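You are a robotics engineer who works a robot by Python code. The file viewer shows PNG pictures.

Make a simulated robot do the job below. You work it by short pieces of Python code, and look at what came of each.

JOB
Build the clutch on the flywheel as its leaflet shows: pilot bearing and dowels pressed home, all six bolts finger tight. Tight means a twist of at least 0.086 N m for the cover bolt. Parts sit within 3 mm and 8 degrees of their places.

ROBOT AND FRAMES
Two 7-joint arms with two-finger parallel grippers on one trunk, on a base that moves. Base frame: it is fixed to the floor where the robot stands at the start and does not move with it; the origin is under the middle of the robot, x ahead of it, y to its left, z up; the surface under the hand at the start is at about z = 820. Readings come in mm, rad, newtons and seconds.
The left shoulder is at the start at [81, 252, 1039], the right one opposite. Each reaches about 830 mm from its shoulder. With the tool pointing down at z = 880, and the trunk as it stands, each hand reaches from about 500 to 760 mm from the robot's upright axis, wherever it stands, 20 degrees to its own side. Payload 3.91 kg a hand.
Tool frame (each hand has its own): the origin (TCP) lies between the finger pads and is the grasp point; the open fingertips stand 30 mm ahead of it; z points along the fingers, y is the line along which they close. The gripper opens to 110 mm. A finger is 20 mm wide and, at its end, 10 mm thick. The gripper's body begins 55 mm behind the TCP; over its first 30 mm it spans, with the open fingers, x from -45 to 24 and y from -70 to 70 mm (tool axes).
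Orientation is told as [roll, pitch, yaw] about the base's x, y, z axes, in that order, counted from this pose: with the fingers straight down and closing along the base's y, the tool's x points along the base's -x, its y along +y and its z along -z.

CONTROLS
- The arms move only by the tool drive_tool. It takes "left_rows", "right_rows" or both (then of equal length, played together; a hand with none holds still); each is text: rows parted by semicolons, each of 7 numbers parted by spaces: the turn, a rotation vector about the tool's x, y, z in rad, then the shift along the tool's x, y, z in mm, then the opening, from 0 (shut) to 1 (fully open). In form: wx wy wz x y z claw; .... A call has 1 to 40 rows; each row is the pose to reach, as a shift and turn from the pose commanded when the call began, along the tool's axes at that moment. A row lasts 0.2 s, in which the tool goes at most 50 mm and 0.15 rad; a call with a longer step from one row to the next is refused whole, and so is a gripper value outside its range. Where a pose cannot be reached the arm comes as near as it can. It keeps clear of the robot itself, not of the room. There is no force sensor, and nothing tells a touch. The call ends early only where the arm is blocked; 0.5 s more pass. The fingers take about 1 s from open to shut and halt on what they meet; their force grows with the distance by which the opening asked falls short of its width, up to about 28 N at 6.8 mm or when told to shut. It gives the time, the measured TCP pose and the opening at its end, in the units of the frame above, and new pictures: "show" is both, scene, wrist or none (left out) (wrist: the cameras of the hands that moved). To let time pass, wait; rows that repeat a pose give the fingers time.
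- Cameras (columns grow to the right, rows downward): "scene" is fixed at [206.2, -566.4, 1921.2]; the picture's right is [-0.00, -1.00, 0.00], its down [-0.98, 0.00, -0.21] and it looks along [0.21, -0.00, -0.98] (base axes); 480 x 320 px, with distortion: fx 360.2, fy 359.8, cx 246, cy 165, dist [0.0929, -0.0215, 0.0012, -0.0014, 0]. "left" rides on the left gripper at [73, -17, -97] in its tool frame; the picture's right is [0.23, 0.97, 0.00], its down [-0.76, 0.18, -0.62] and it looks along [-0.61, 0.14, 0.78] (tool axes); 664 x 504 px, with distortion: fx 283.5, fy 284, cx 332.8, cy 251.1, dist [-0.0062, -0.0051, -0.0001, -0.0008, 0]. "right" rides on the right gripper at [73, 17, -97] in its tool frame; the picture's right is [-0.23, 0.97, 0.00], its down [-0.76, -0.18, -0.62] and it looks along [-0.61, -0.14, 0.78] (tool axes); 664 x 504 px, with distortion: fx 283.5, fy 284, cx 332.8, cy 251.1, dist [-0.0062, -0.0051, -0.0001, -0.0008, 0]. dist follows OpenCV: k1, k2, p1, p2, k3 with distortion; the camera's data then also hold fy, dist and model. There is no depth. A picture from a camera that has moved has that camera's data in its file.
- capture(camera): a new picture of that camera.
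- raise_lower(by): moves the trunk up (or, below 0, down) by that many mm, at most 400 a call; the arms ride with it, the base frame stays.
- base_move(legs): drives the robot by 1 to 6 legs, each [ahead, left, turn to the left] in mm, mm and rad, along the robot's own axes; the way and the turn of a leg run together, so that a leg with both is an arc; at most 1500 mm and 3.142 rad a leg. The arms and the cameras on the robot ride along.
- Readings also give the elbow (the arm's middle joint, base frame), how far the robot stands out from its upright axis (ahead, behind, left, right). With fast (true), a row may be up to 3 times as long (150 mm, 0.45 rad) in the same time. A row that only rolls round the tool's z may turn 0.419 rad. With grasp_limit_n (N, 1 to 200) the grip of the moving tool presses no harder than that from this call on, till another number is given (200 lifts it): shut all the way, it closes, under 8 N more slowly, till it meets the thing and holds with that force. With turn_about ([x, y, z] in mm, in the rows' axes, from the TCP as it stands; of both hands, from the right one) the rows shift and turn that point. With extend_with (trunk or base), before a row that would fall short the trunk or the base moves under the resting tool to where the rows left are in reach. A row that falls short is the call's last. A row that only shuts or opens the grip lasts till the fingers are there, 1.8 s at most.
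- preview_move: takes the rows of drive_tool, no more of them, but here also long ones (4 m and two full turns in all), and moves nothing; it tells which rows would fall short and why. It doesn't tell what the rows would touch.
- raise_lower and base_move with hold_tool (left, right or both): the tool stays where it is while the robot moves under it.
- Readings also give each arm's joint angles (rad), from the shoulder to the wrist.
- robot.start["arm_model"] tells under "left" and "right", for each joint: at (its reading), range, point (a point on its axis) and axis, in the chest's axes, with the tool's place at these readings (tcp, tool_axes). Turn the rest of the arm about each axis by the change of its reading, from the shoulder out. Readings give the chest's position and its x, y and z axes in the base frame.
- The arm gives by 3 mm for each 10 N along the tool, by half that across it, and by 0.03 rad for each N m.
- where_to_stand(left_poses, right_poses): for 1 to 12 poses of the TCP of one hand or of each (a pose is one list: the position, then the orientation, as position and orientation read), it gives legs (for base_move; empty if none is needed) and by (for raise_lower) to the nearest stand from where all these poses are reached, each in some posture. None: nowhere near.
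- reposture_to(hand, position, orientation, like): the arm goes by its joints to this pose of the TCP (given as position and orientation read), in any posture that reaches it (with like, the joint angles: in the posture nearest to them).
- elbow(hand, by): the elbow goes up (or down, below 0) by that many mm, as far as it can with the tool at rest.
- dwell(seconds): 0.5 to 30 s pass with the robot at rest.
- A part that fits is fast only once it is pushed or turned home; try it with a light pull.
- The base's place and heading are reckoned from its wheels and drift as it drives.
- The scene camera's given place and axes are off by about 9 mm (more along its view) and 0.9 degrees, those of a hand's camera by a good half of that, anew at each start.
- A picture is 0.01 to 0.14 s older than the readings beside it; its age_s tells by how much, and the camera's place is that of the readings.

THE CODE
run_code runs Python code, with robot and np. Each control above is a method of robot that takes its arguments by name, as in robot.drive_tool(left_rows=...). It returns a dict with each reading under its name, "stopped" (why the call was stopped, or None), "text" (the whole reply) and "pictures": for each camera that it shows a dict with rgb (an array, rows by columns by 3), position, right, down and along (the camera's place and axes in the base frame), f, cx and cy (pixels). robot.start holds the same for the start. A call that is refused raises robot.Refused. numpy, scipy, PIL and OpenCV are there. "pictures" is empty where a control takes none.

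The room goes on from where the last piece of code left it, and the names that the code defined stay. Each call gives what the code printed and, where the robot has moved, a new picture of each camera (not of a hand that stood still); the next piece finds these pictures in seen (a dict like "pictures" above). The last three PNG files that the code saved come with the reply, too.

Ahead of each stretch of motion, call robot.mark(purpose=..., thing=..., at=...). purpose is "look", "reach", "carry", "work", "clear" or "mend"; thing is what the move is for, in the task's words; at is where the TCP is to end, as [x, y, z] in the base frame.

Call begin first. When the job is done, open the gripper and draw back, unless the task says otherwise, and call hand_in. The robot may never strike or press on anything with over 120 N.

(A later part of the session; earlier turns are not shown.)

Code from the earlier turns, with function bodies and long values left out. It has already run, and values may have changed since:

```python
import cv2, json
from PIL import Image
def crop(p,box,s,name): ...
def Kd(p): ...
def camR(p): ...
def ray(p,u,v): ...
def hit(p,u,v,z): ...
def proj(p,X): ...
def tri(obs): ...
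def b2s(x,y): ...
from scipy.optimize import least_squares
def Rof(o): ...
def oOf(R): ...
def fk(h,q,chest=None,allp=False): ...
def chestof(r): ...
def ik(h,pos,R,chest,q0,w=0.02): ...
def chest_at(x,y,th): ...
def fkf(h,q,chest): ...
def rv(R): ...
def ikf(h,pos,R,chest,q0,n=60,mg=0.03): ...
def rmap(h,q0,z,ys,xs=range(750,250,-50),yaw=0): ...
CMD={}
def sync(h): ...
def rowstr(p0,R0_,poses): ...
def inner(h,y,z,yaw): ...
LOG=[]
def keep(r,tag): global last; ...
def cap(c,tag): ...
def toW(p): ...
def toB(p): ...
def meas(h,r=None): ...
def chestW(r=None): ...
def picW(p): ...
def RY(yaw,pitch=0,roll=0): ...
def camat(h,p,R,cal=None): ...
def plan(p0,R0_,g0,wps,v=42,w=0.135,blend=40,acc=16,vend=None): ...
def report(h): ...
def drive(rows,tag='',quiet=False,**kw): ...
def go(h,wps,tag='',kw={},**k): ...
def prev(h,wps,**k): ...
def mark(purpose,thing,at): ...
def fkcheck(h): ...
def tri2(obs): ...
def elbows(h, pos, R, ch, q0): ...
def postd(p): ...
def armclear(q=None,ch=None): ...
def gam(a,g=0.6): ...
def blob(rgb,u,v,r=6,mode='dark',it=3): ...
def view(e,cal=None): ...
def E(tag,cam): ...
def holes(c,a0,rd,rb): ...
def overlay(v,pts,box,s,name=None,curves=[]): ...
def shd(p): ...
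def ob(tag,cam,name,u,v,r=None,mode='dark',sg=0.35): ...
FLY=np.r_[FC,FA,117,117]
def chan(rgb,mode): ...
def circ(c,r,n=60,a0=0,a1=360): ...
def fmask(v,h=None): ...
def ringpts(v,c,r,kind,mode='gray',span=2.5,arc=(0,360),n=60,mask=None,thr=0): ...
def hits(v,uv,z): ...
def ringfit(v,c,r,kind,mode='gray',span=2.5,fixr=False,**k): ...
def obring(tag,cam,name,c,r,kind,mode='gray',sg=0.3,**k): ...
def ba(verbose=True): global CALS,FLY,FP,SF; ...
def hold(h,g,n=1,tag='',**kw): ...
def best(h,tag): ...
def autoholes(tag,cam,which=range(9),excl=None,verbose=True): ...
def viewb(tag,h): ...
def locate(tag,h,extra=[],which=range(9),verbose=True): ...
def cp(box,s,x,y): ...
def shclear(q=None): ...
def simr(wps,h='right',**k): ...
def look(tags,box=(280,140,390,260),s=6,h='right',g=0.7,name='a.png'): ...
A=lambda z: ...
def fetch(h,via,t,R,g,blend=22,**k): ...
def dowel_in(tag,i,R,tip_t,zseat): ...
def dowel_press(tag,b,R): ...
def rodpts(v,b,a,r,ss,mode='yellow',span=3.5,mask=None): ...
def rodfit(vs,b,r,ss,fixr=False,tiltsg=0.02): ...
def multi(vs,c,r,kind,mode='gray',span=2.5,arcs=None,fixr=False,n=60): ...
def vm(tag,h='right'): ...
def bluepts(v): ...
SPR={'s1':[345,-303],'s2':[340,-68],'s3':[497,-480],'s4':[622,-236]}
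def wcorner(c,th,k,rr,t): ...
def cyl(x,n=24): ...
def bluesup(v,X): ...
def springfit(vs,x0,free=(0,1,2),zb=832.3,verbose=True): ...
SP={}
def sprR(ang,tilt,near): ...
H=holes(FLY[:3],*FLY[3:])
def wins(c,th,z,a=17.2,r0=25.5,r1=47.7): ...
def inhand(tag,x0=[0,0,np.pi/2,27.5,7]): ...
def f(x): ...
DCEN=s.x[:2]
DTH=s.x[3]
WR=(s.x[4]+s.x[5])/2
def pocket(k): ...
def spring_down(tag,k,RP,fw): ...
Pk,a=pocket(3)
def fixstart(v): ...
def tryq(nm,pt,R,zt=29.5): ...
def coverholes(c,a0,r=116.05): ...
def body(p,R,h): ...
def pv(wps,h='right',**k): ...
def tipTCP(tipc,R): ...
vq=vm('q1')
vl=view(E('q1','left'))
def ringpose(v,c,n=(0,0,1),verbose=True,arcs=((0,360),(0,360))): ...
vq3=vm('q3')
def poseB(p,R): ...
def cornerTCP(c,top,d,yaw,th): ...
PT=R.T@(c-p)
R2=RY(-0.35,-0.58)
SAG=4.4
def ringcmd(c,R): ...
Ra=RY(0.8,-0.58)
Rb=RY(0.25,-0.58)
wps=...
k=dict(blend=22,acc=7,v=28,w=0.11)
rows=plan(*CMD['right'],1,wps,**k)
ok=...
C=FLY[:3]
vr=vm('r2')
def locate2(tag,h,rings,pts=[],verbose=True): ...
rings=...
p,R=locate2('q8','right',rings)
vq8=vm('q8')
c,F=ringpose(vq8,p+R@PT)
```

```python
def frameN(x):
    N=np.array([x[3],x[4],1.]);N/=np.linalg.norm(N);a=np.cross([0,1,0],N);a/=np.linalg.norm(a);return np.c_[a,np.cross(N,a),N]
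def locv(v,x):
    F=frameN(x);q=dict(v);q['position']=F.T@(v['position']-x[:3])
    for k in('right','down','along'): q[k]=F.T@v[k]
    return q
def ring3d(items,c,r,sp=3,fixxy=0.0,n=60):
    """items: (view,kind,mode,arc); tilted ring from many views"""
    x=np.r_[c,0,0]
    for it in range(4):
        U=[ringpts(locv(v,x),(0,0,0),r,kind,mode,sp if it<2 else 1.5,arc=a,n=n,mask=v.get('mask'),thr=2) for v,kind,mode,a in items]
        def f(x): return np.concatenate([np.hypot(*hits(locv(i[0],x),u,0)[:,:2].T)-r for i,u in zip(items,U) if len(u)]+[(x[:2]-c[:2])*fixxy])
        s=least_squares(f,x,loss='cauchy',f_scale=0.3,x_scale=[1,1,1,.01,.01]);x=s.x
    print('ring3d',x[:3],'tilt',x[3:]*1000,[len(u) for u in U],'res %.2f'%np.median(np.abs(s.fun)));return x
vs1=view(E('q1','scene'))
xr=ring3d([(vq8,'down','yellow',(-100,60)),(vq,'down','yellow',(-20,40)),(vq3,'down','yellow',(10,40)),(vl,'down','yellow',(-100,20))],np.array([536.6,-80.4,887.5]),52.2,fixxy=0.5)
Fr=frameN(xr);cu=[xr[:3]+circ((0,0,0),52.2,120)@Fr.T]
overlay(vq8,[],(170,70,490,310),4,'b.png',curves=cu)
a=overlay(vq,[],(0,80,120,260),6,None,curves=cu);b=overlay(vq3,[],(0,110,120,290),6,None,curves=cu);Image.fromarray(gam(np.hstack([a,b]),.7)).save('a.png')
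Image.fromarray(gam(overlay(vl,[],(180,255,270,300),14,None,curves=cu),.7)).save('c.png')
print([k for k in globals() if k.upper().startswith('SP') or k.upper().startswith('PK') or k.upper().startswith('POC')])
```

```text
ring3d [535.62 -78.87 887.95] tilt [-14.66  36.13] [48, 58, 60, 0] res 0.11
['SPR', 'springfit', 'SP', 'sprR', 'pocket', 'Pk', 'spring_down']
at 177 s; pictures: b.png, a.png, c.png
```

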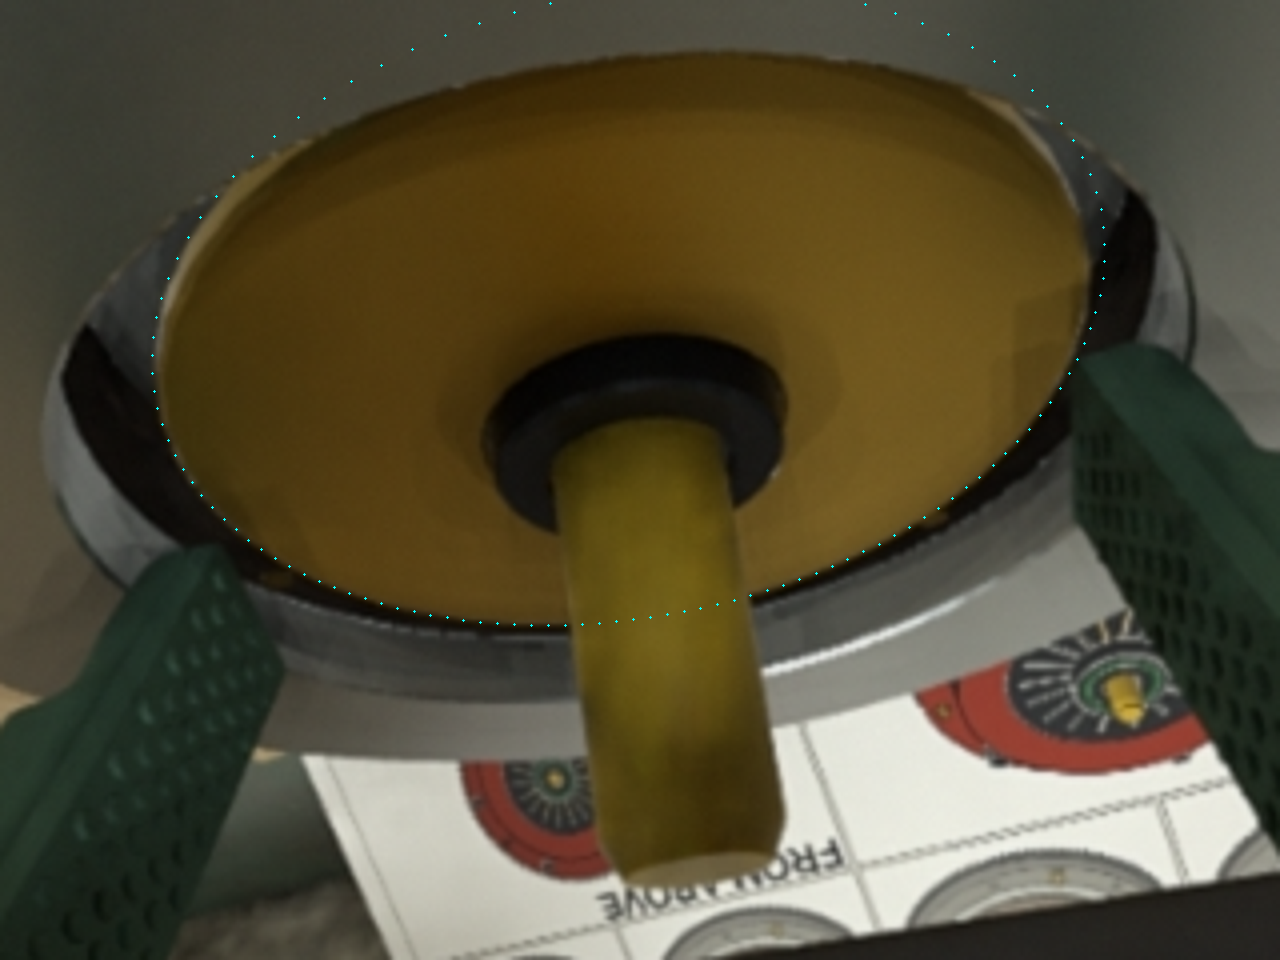

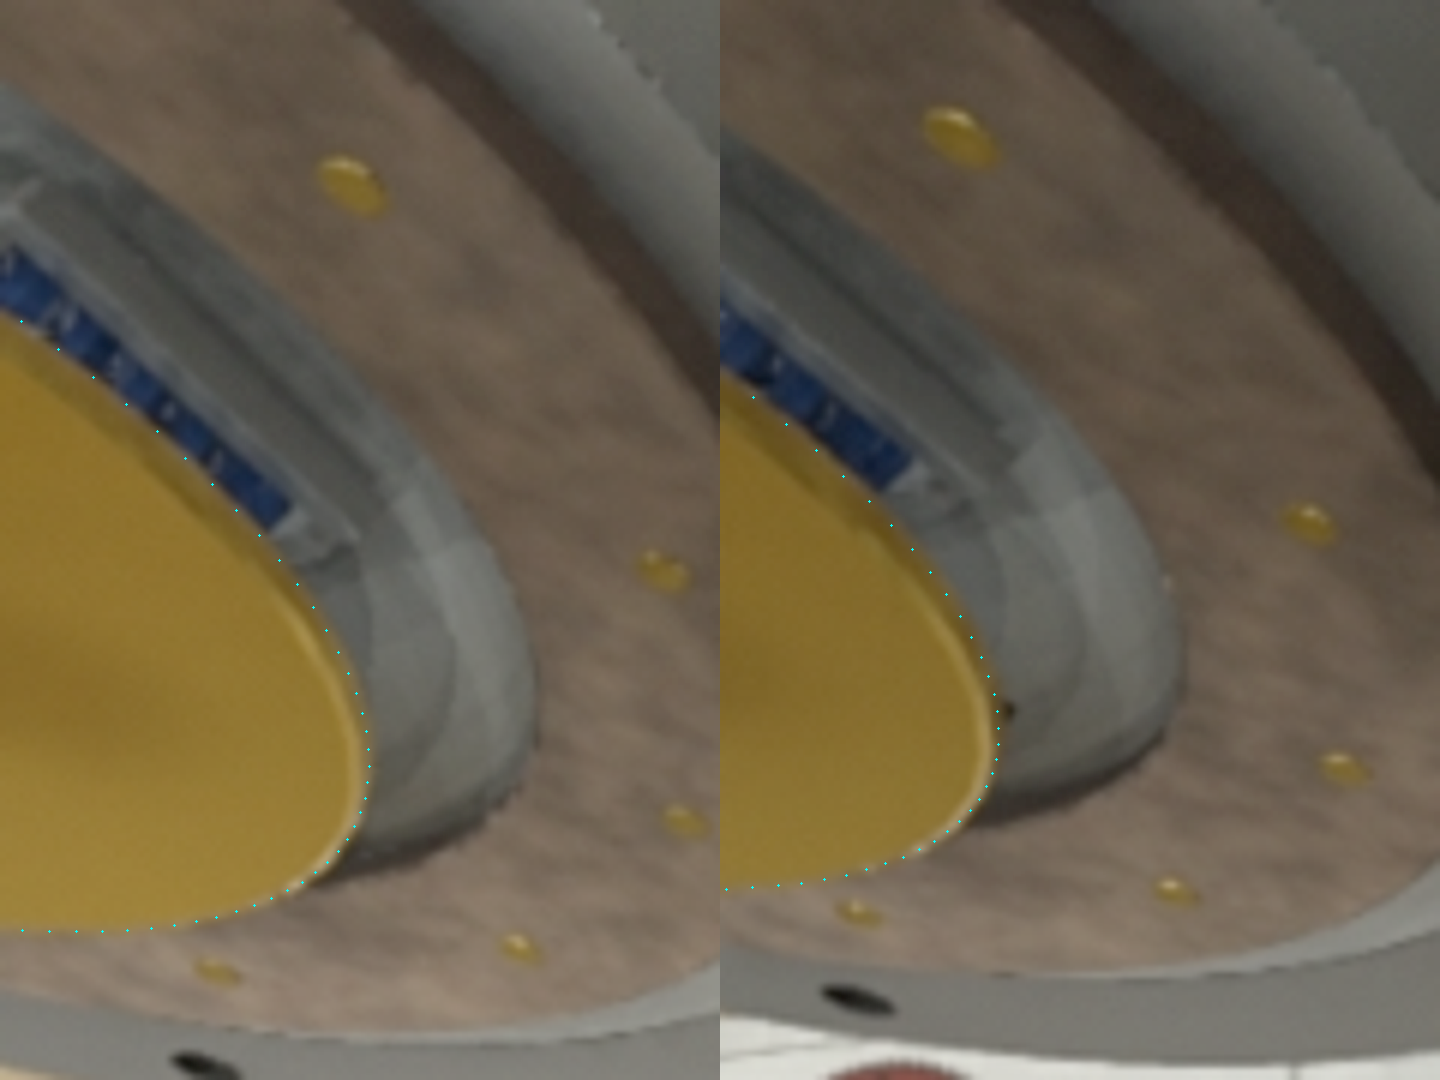

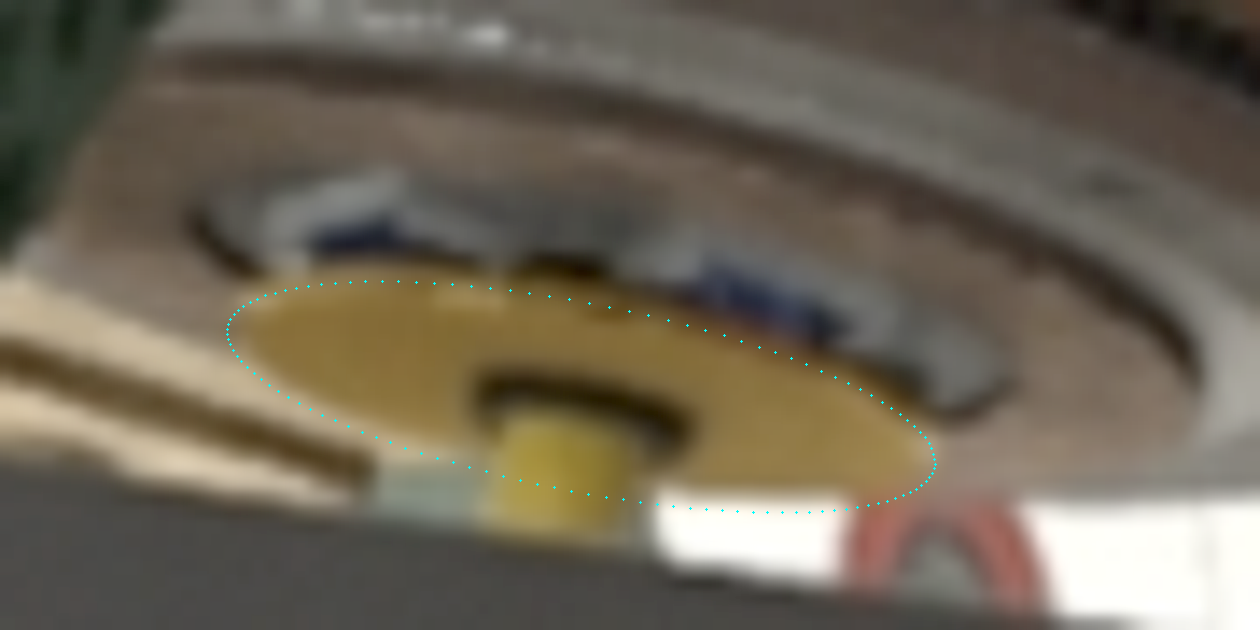

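```python
print(SP,Pk,SPR)
ims=[]
for t_ in('s2c','s2c2'):
    ims.append(gam(E(t_,'right')['p']['rgb'][60:330,170:500],.7))
crop(np.hstack(ims),(0,0,660,270),2.3,'a.png')
ims=[gam(E(t_,'left')['p']['rgb'][255:305,175:275],.7) for t_ in('r1','q1')]
crop(np.vstack(ims),(0,0,100,100),11,'b.png')
crop(gam(E('g1','right')['p']['rgb'],.7),(0,0,664,400),2,'c.png')
```

```text
{'s4': array([ 612.39, -234.68,   -0.24,   24.12,    7.35,  839.65]), 's2': array([339.49, -72.39,   1.13,  27.  ,   7.  , 839.3 ]), 's1': array([ 347.55, -305.84,    1.38,   27.  ,    7.  ,  839.3 ]), 's3': array([ 499.72, -483.38,    0.47,   27.  ,    7.  ,  839.3 ])} [535.41 -43.31 877.  ] {'s1': [345, -303], 's2': [340, -68], 's3': [497, -480], 's4': [622, -236]}
at 177 s; pictures: a.png, b.png, c.png
```

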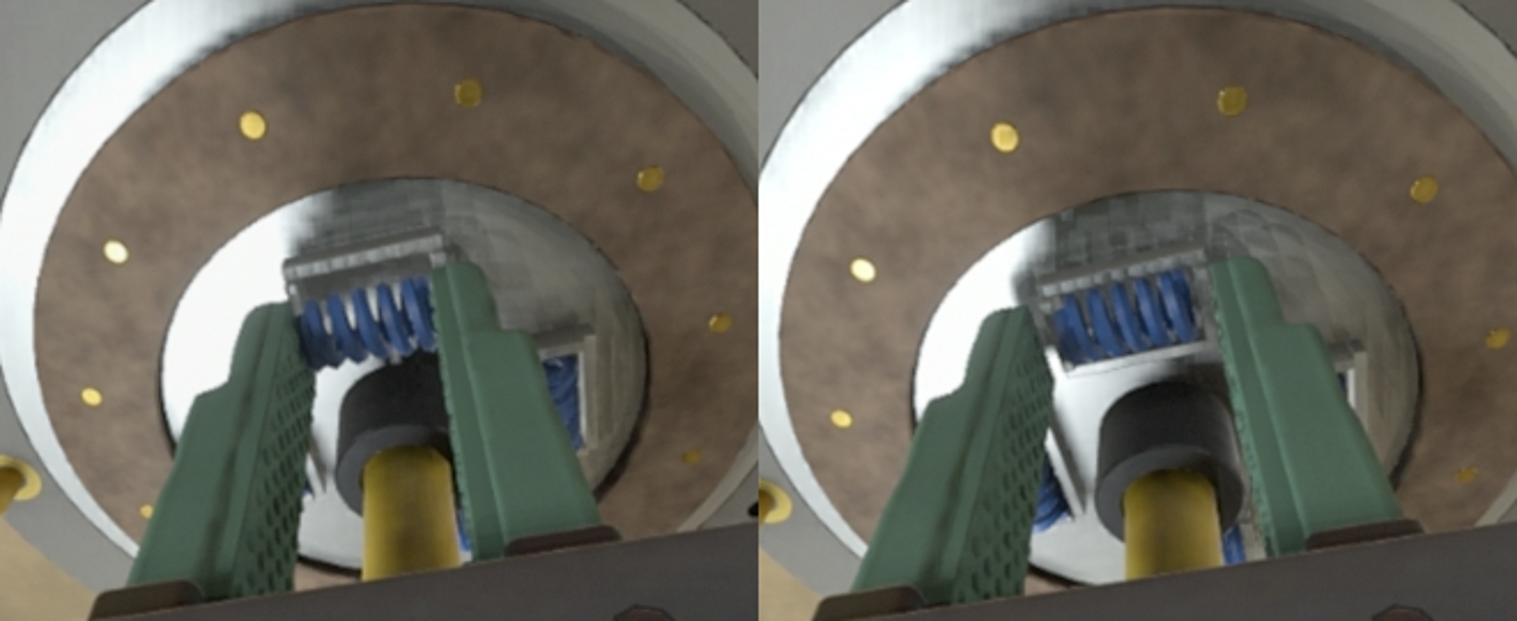

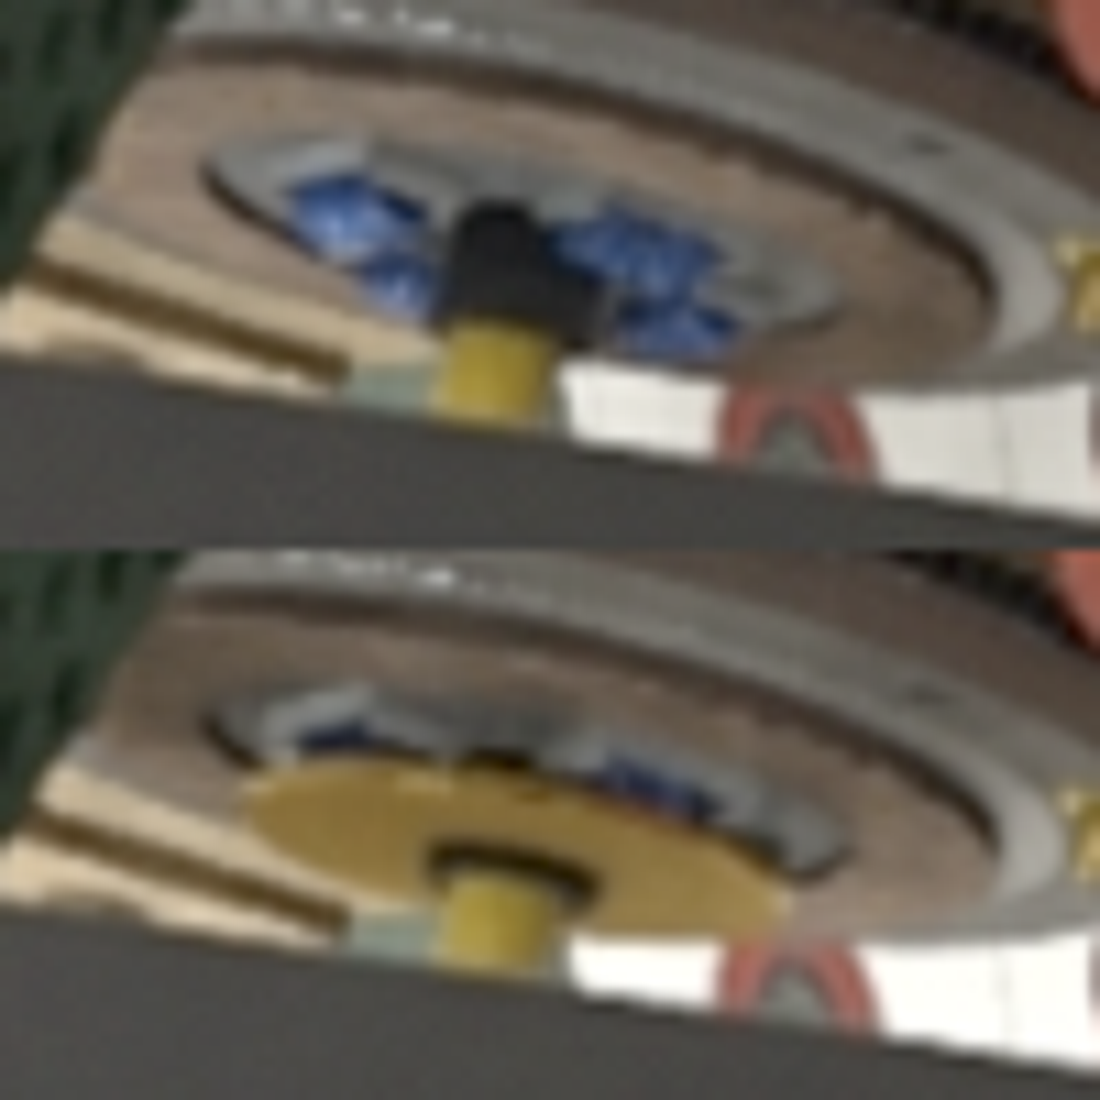

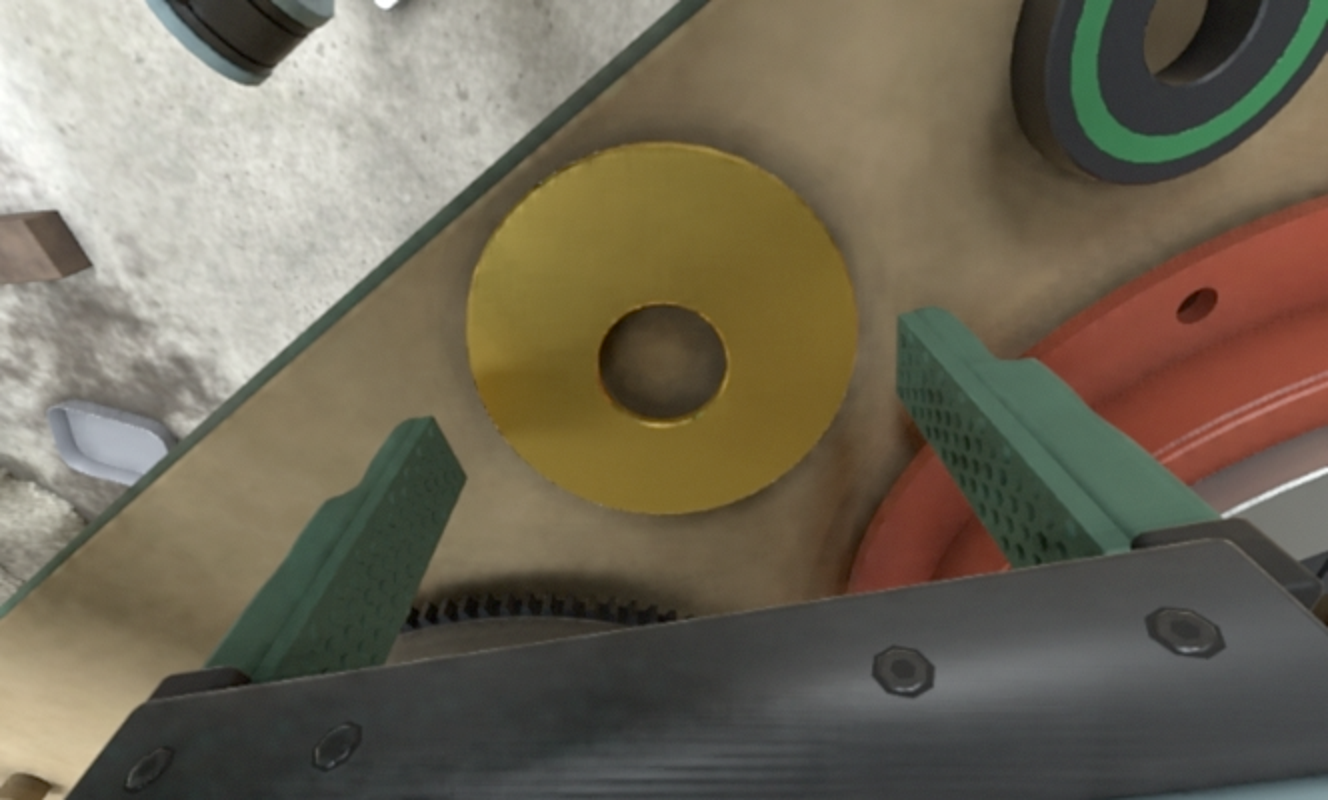

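```python
print(np.degrees(DTH),WR,DCEN)
def sprcurves(k,z=877.0,L=24.5,r=7):
    P,a=pocket(k);t_=np.array([-np.sin(a),np.cos(a),0]);n_=np.array([np.cos(a),np.sin(a),0]);P=P.copy();P[2]=z
    b=np.linspace(0,2*np.pi,20,endpoint=False)[:,None];ring=r*(np.cos(b)*n_+np.sin(b)*[0,0,1])
    return [P+ring+t_*L/2,P+ring-t_*L/2,P+[0,0,r]+np.linspace(-L/2,L/2,10)[:,None]*t_]
cu=sum([sprcurves(k) for k in range(4)],[])
vlr=view(E('r1','left'))
Image.fromarray(gam(overlay(vlr,[],(195,265,255,295),22,None,curves=cu+[circ((536.4,-80.2,894),16.5,30)]),.7)).save('b.png')
tags=[(e['tag']) for e in LOG if e['cam']=='right' and e['tag'].startswith('s')];print(tags)
ims=[]
for t_ in('s4d','s3d','s3e','s1c','s1c2','s2c'):
    v=viewb(t_,'right');ims.append(gam(overlay(v,[],(240,130,440,310),2.6,None,curves=cu),.7))
Image.fromarray(np.vstack([np.hstack(ims[:3]),np.hstack(ims[3:])])).save('a.png')
vs_=view(E('r0','scene'));Image.fromarray(gam(overlay(vs_,[],(205,105,250,145),22,None,curves=cu),.7)).save('c.png')
```

```text
181.53124660973074 36.88755177032064 [536.4  -80.18]
['s', 's4a', 's4b', 's4c', 's4c1', 's4d', 's3a', 's3b', 's3c', 's3c1', 's3e', 's3d', 's1a', 's1b', 's1c', 's1c1', 's1c2', 's2a', 's2b', 's2c', 's2c1', 's2c2']
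at 177 s; pictures: b.png, a.png, c.png
```

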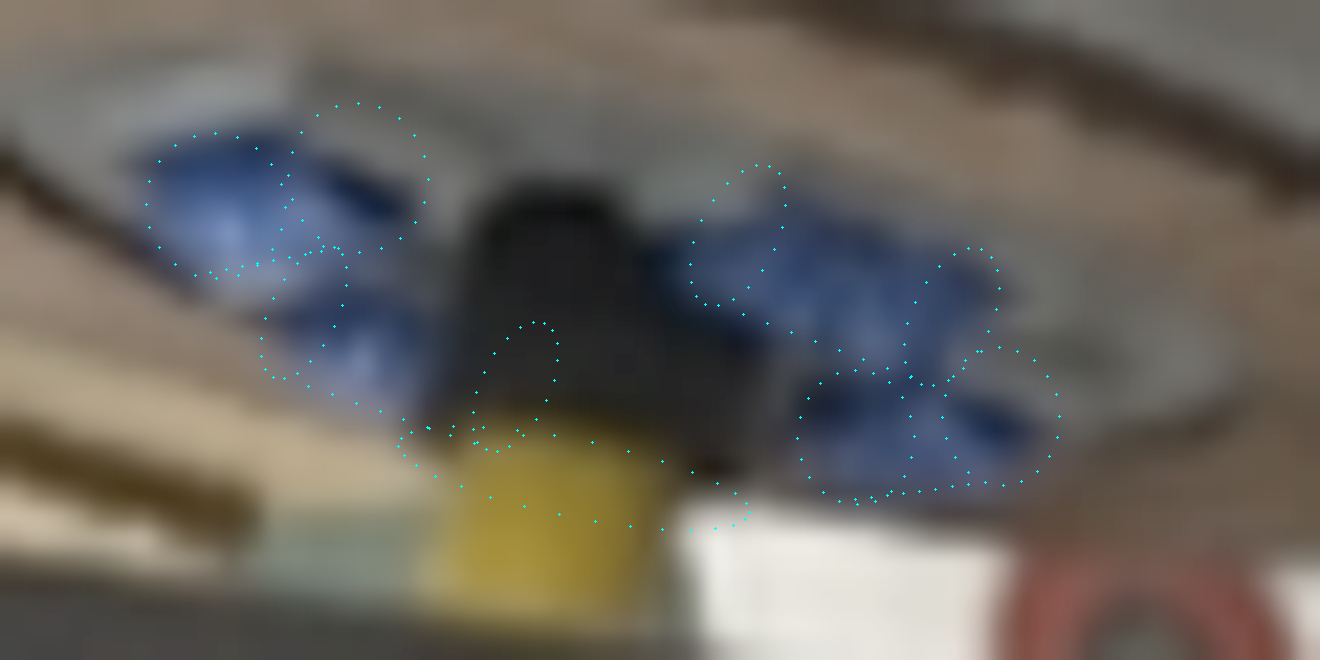

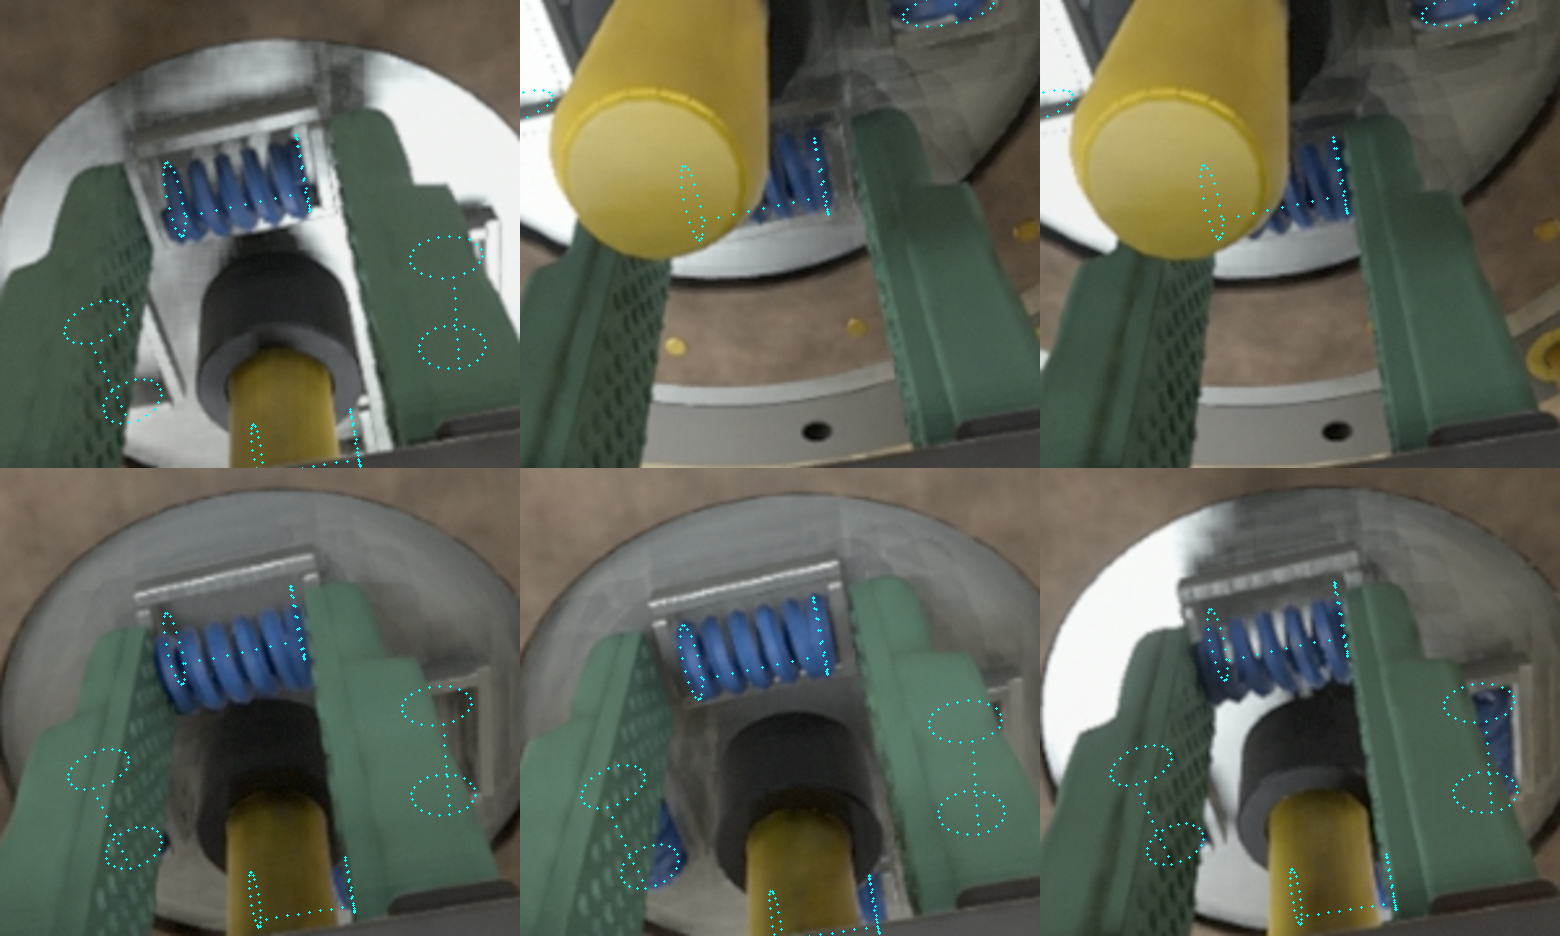

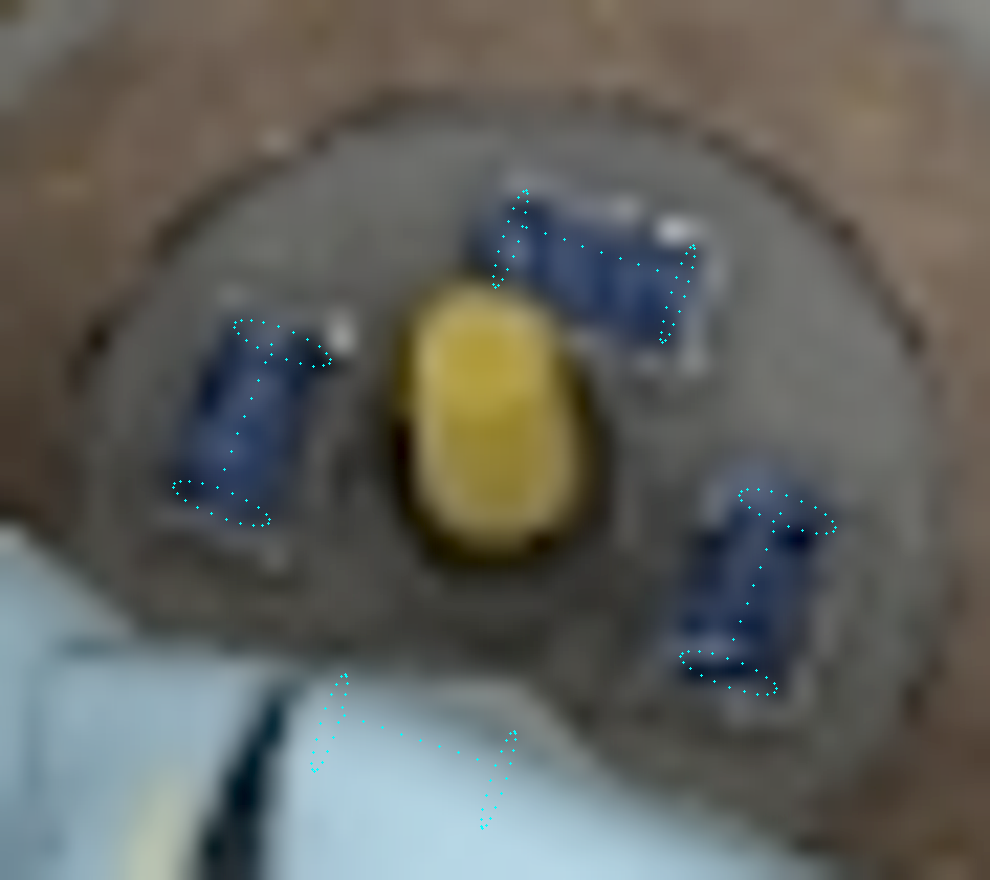

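```python
p0=CMD['right'][0].copy();b=p0+[-0.8,1.3,0]
r=drive({'right':[(b+[0,0,z],R2,1) for z in(-1.5,-3.5,-5.5,-7)]})
cap('right','q9');p,R=locate2('q9','right',rings);vq9=vm('q9');c,F=ringpose(vq9,p+R@PT);print('low corner',p+29.5*R[:,2]+10*R[:,0],R.T@(c-p))
overlay(vq9,[c],(170,70,490,310),4,'b.png',curves=[circ((536.4,-80.2,887),52,90),circ((536.4,-80.2,894),16.5,30),circ((536,-80.8,941.4),8,20)])
p=cap('left','q9');crop(gam(p['rgb'],0.7),(160,230,300,310),8,'c.png')
```

```text
right t 180.4 pos [525.77 -75.31 914.8 ] rpy [0.004, -0.575, -0.348] gap 98.9 dev [ 0.93  0.26 -5.59] [0.005, 0.004, 0.004] q [2.377, 0.363, -1.695, 1.951, -1.937, 1.651, -1.22]
locate2 q9 [11, 36, 31, 40] -cmd [ 0.76 -1.14 -5.66] dx [-0.26 -0.83  0.37] [ 1.36 -0.67 -0.03] res 0.07
ring [536.08 -80.33 890.56] normal [   0.3   -3.2 1000. ] [64, 56] res 0.25
low corner [532.84 -79.15 884.53] [ 3.83  0.01 26.31]
at 182 s; pictures: scene, right, b.png, c.png
```

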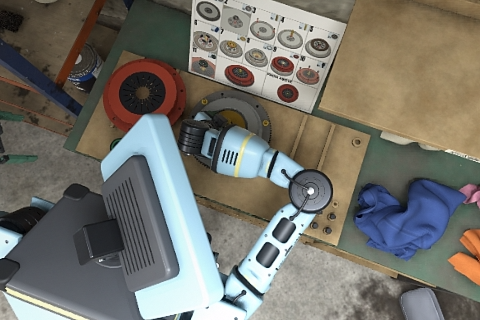

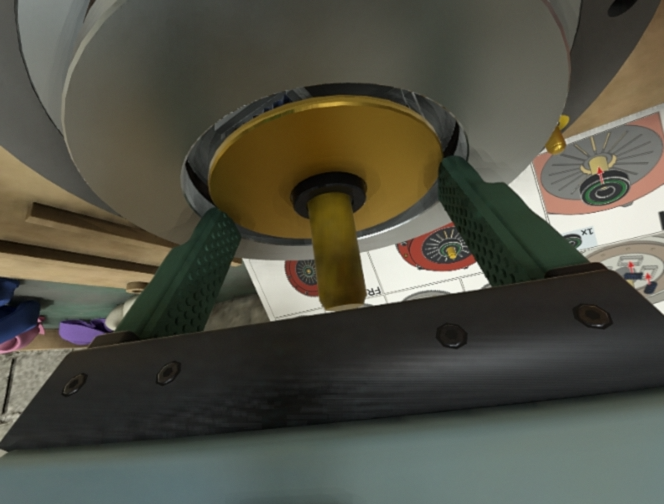

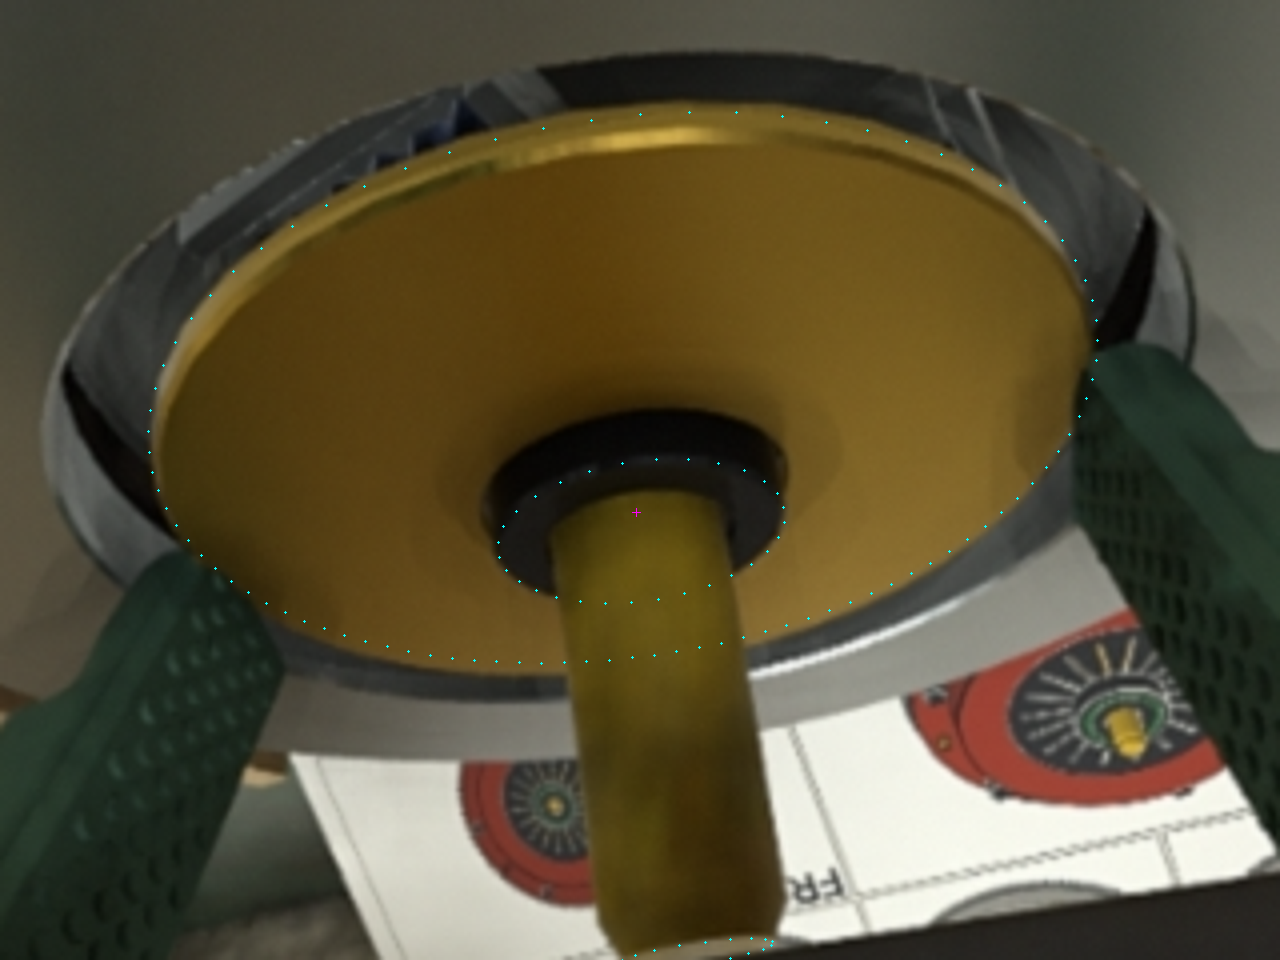

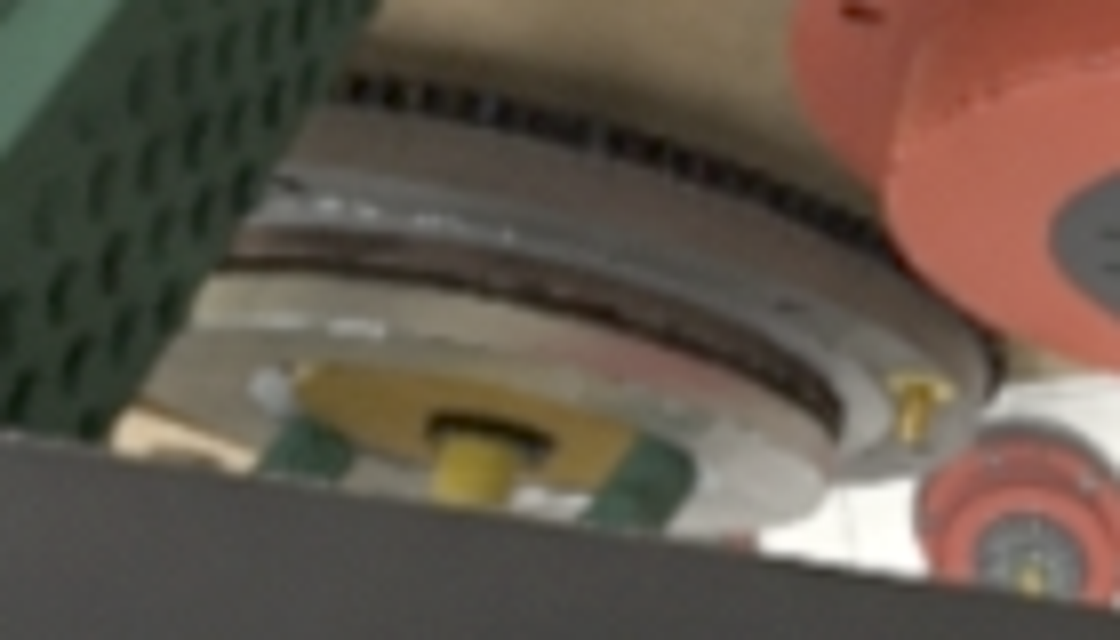

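```python
b=CMD['right'][0].copy()+[0.1,-0.3,0]
r=drive({'right':[(b+[0,0,z],R2,1) for z in(-2.5,-5.5,-8.5,-11)]})
cap('right','q10');p,R=locate2('q10','right',rings);vq10=vm('q10');c,F=ringpose(vq10,p+R@PT);print('low corner',p+29.5*R[:,2]+10*R[:,0],R.T@(c-p))
overlay(vq10,[c],(170,70,490,310),4,'b.png',curves=[circ((536.4,-80.2,888.6),51.6,90),circ((536.4,-80.2,894),16.5,30),circ((536,-80.8,941.4),8,20)])
p=cap('left','q10');crop(gam(p['rgb'],0.7),(160,230,300,310),8,'c.png')
```

```text
right t 185.0 pos [526.27 -76.08 909.7 ] rpy [0.002, -0.578, -0.347] gap 98.9 dev [ 1.33 -0.22  0.31] [0.002, 0.001, 0.004] q [2.367, 0.36, -1.702, 1.948, -1.951, 1.648, -1.218]
locate2 q10 [10, 32, 26, 40] -cmd [ 1.23 -0.37  0.45] dx [ 0.28 -0.68 -0.01] [ 0.56 -0.48 -0.02] res 0.06
ring [536.74 -79.97 885.6 ] normal [  -0.4   -0.7 1000. ] [65, 55] res 0.26
low corner [533.47 -78.79 879.67] [ 3.85  0.01 26.43]
at 187 s; pictures: scene, right, b.png, c.png
```

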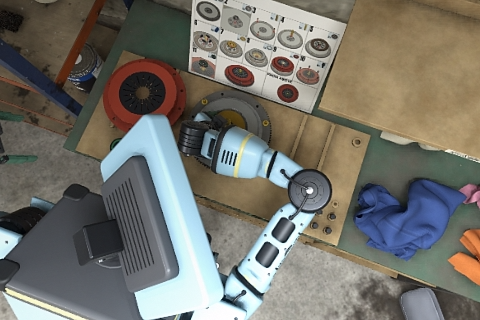

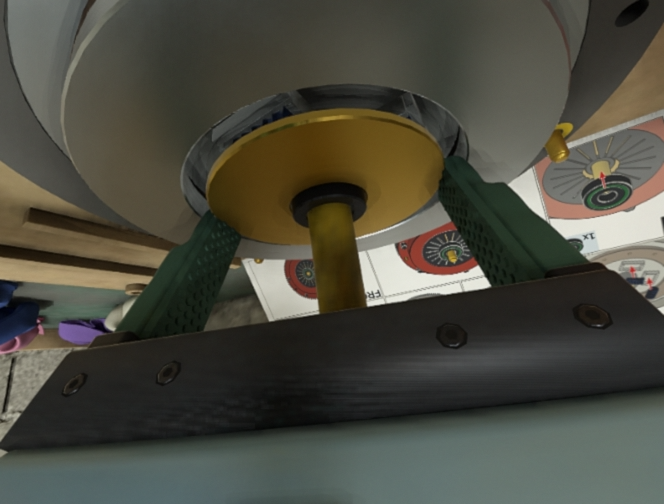

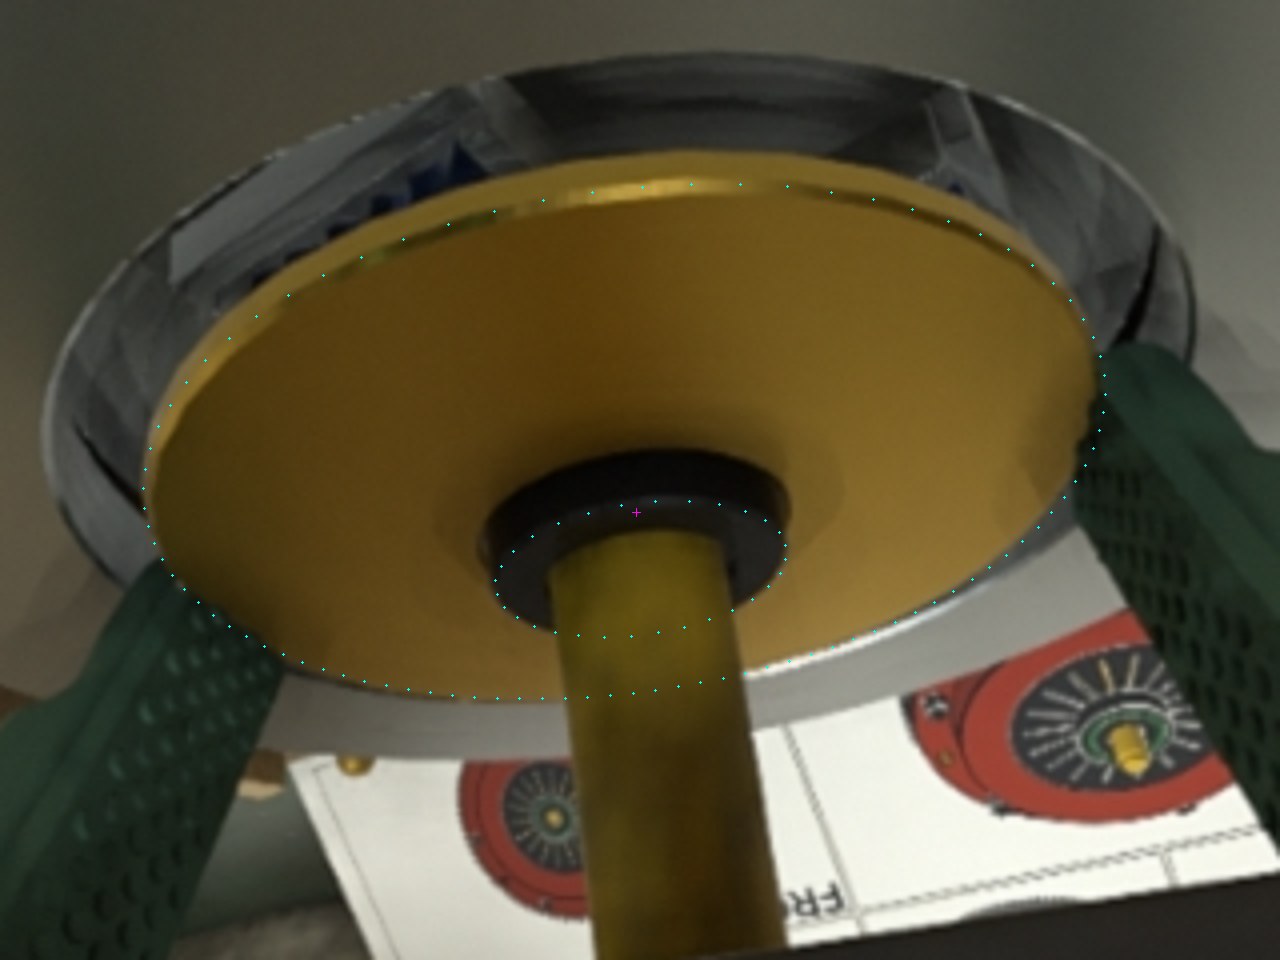

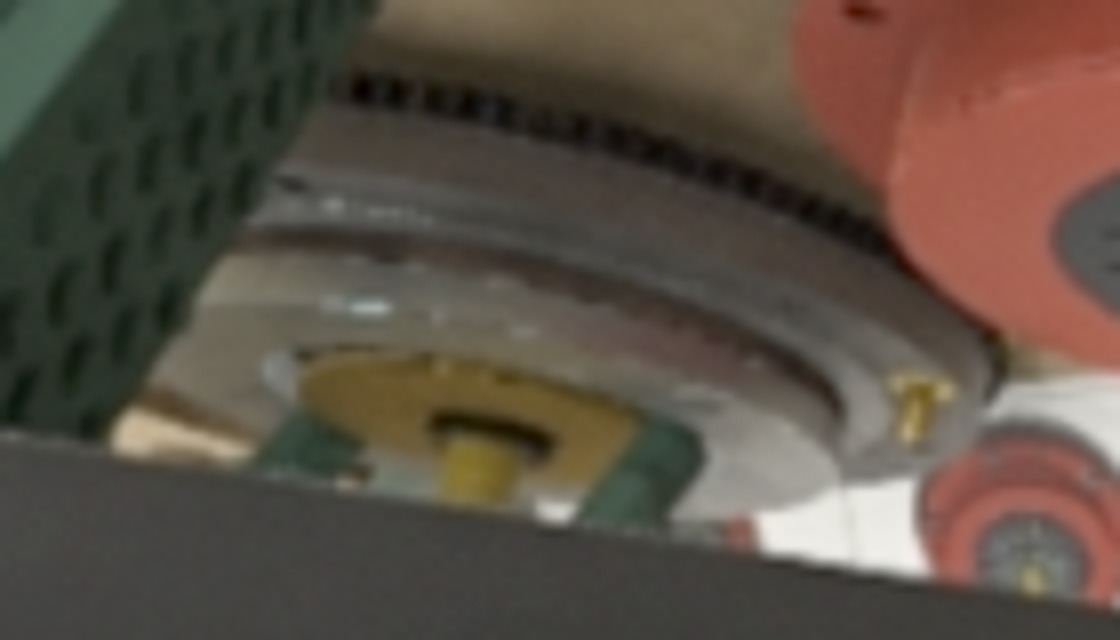

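```python
p0=CMD['right'][0].copy()
mark('clear','pressure plate',p0+[0,0,22])
rows=[(p0,R2,0.892)]+plan(p0,R2,0.892,[(p0+[0,0,22],R2,0.892,9)],acc=6)
r=drive({'right':rows})
cap('right','q11');p,R=locate2('q11','right',rings);vq11=vm('q11');c,F=ringpose(vq11,(536.7,-80,885.4))
overlay(vq11,[c],(170,20,490,260),4,'b.png',curves=[circ((536.4,-80.2,888.3),51.6,90),circ((536.4,-80.2,894),16.5,30),circ((536,-80.8,941.4),8,20)])
p=cap('left','q11');crop(gam(p['rgb'],0.7),(160,200,440,320),5,'c.png')
p=cap('scene','q11');crop(gam(p['rgb'],0.7),(90,40,300,190),6,'a.png')
```

```text
right t 190.2 pos [524.43 -75.17 929.8 ] rpy [-0.0, -0.583, -0.347] gap 97.3 dev [-0.5   0.7  -1.59] [-0.001, -0.003, 0.003] q [2.4, 0.36, -1.672, 1.943, -1.913, 1.672, -1.236]
locate2 q11 [14, 30, 24, 27] -cmd [0.04 0.26 0.09] dx [0.77 0.39 0.81] [ 1.31 -0.68  0.03] res 0.05
ring [536.66 -79.59 885.71] normal [  -0.    -0.5 1000. ] [83, 55] res 0.19
at 190 s; pictures: scene, right, b.png, c.png, a.png
```

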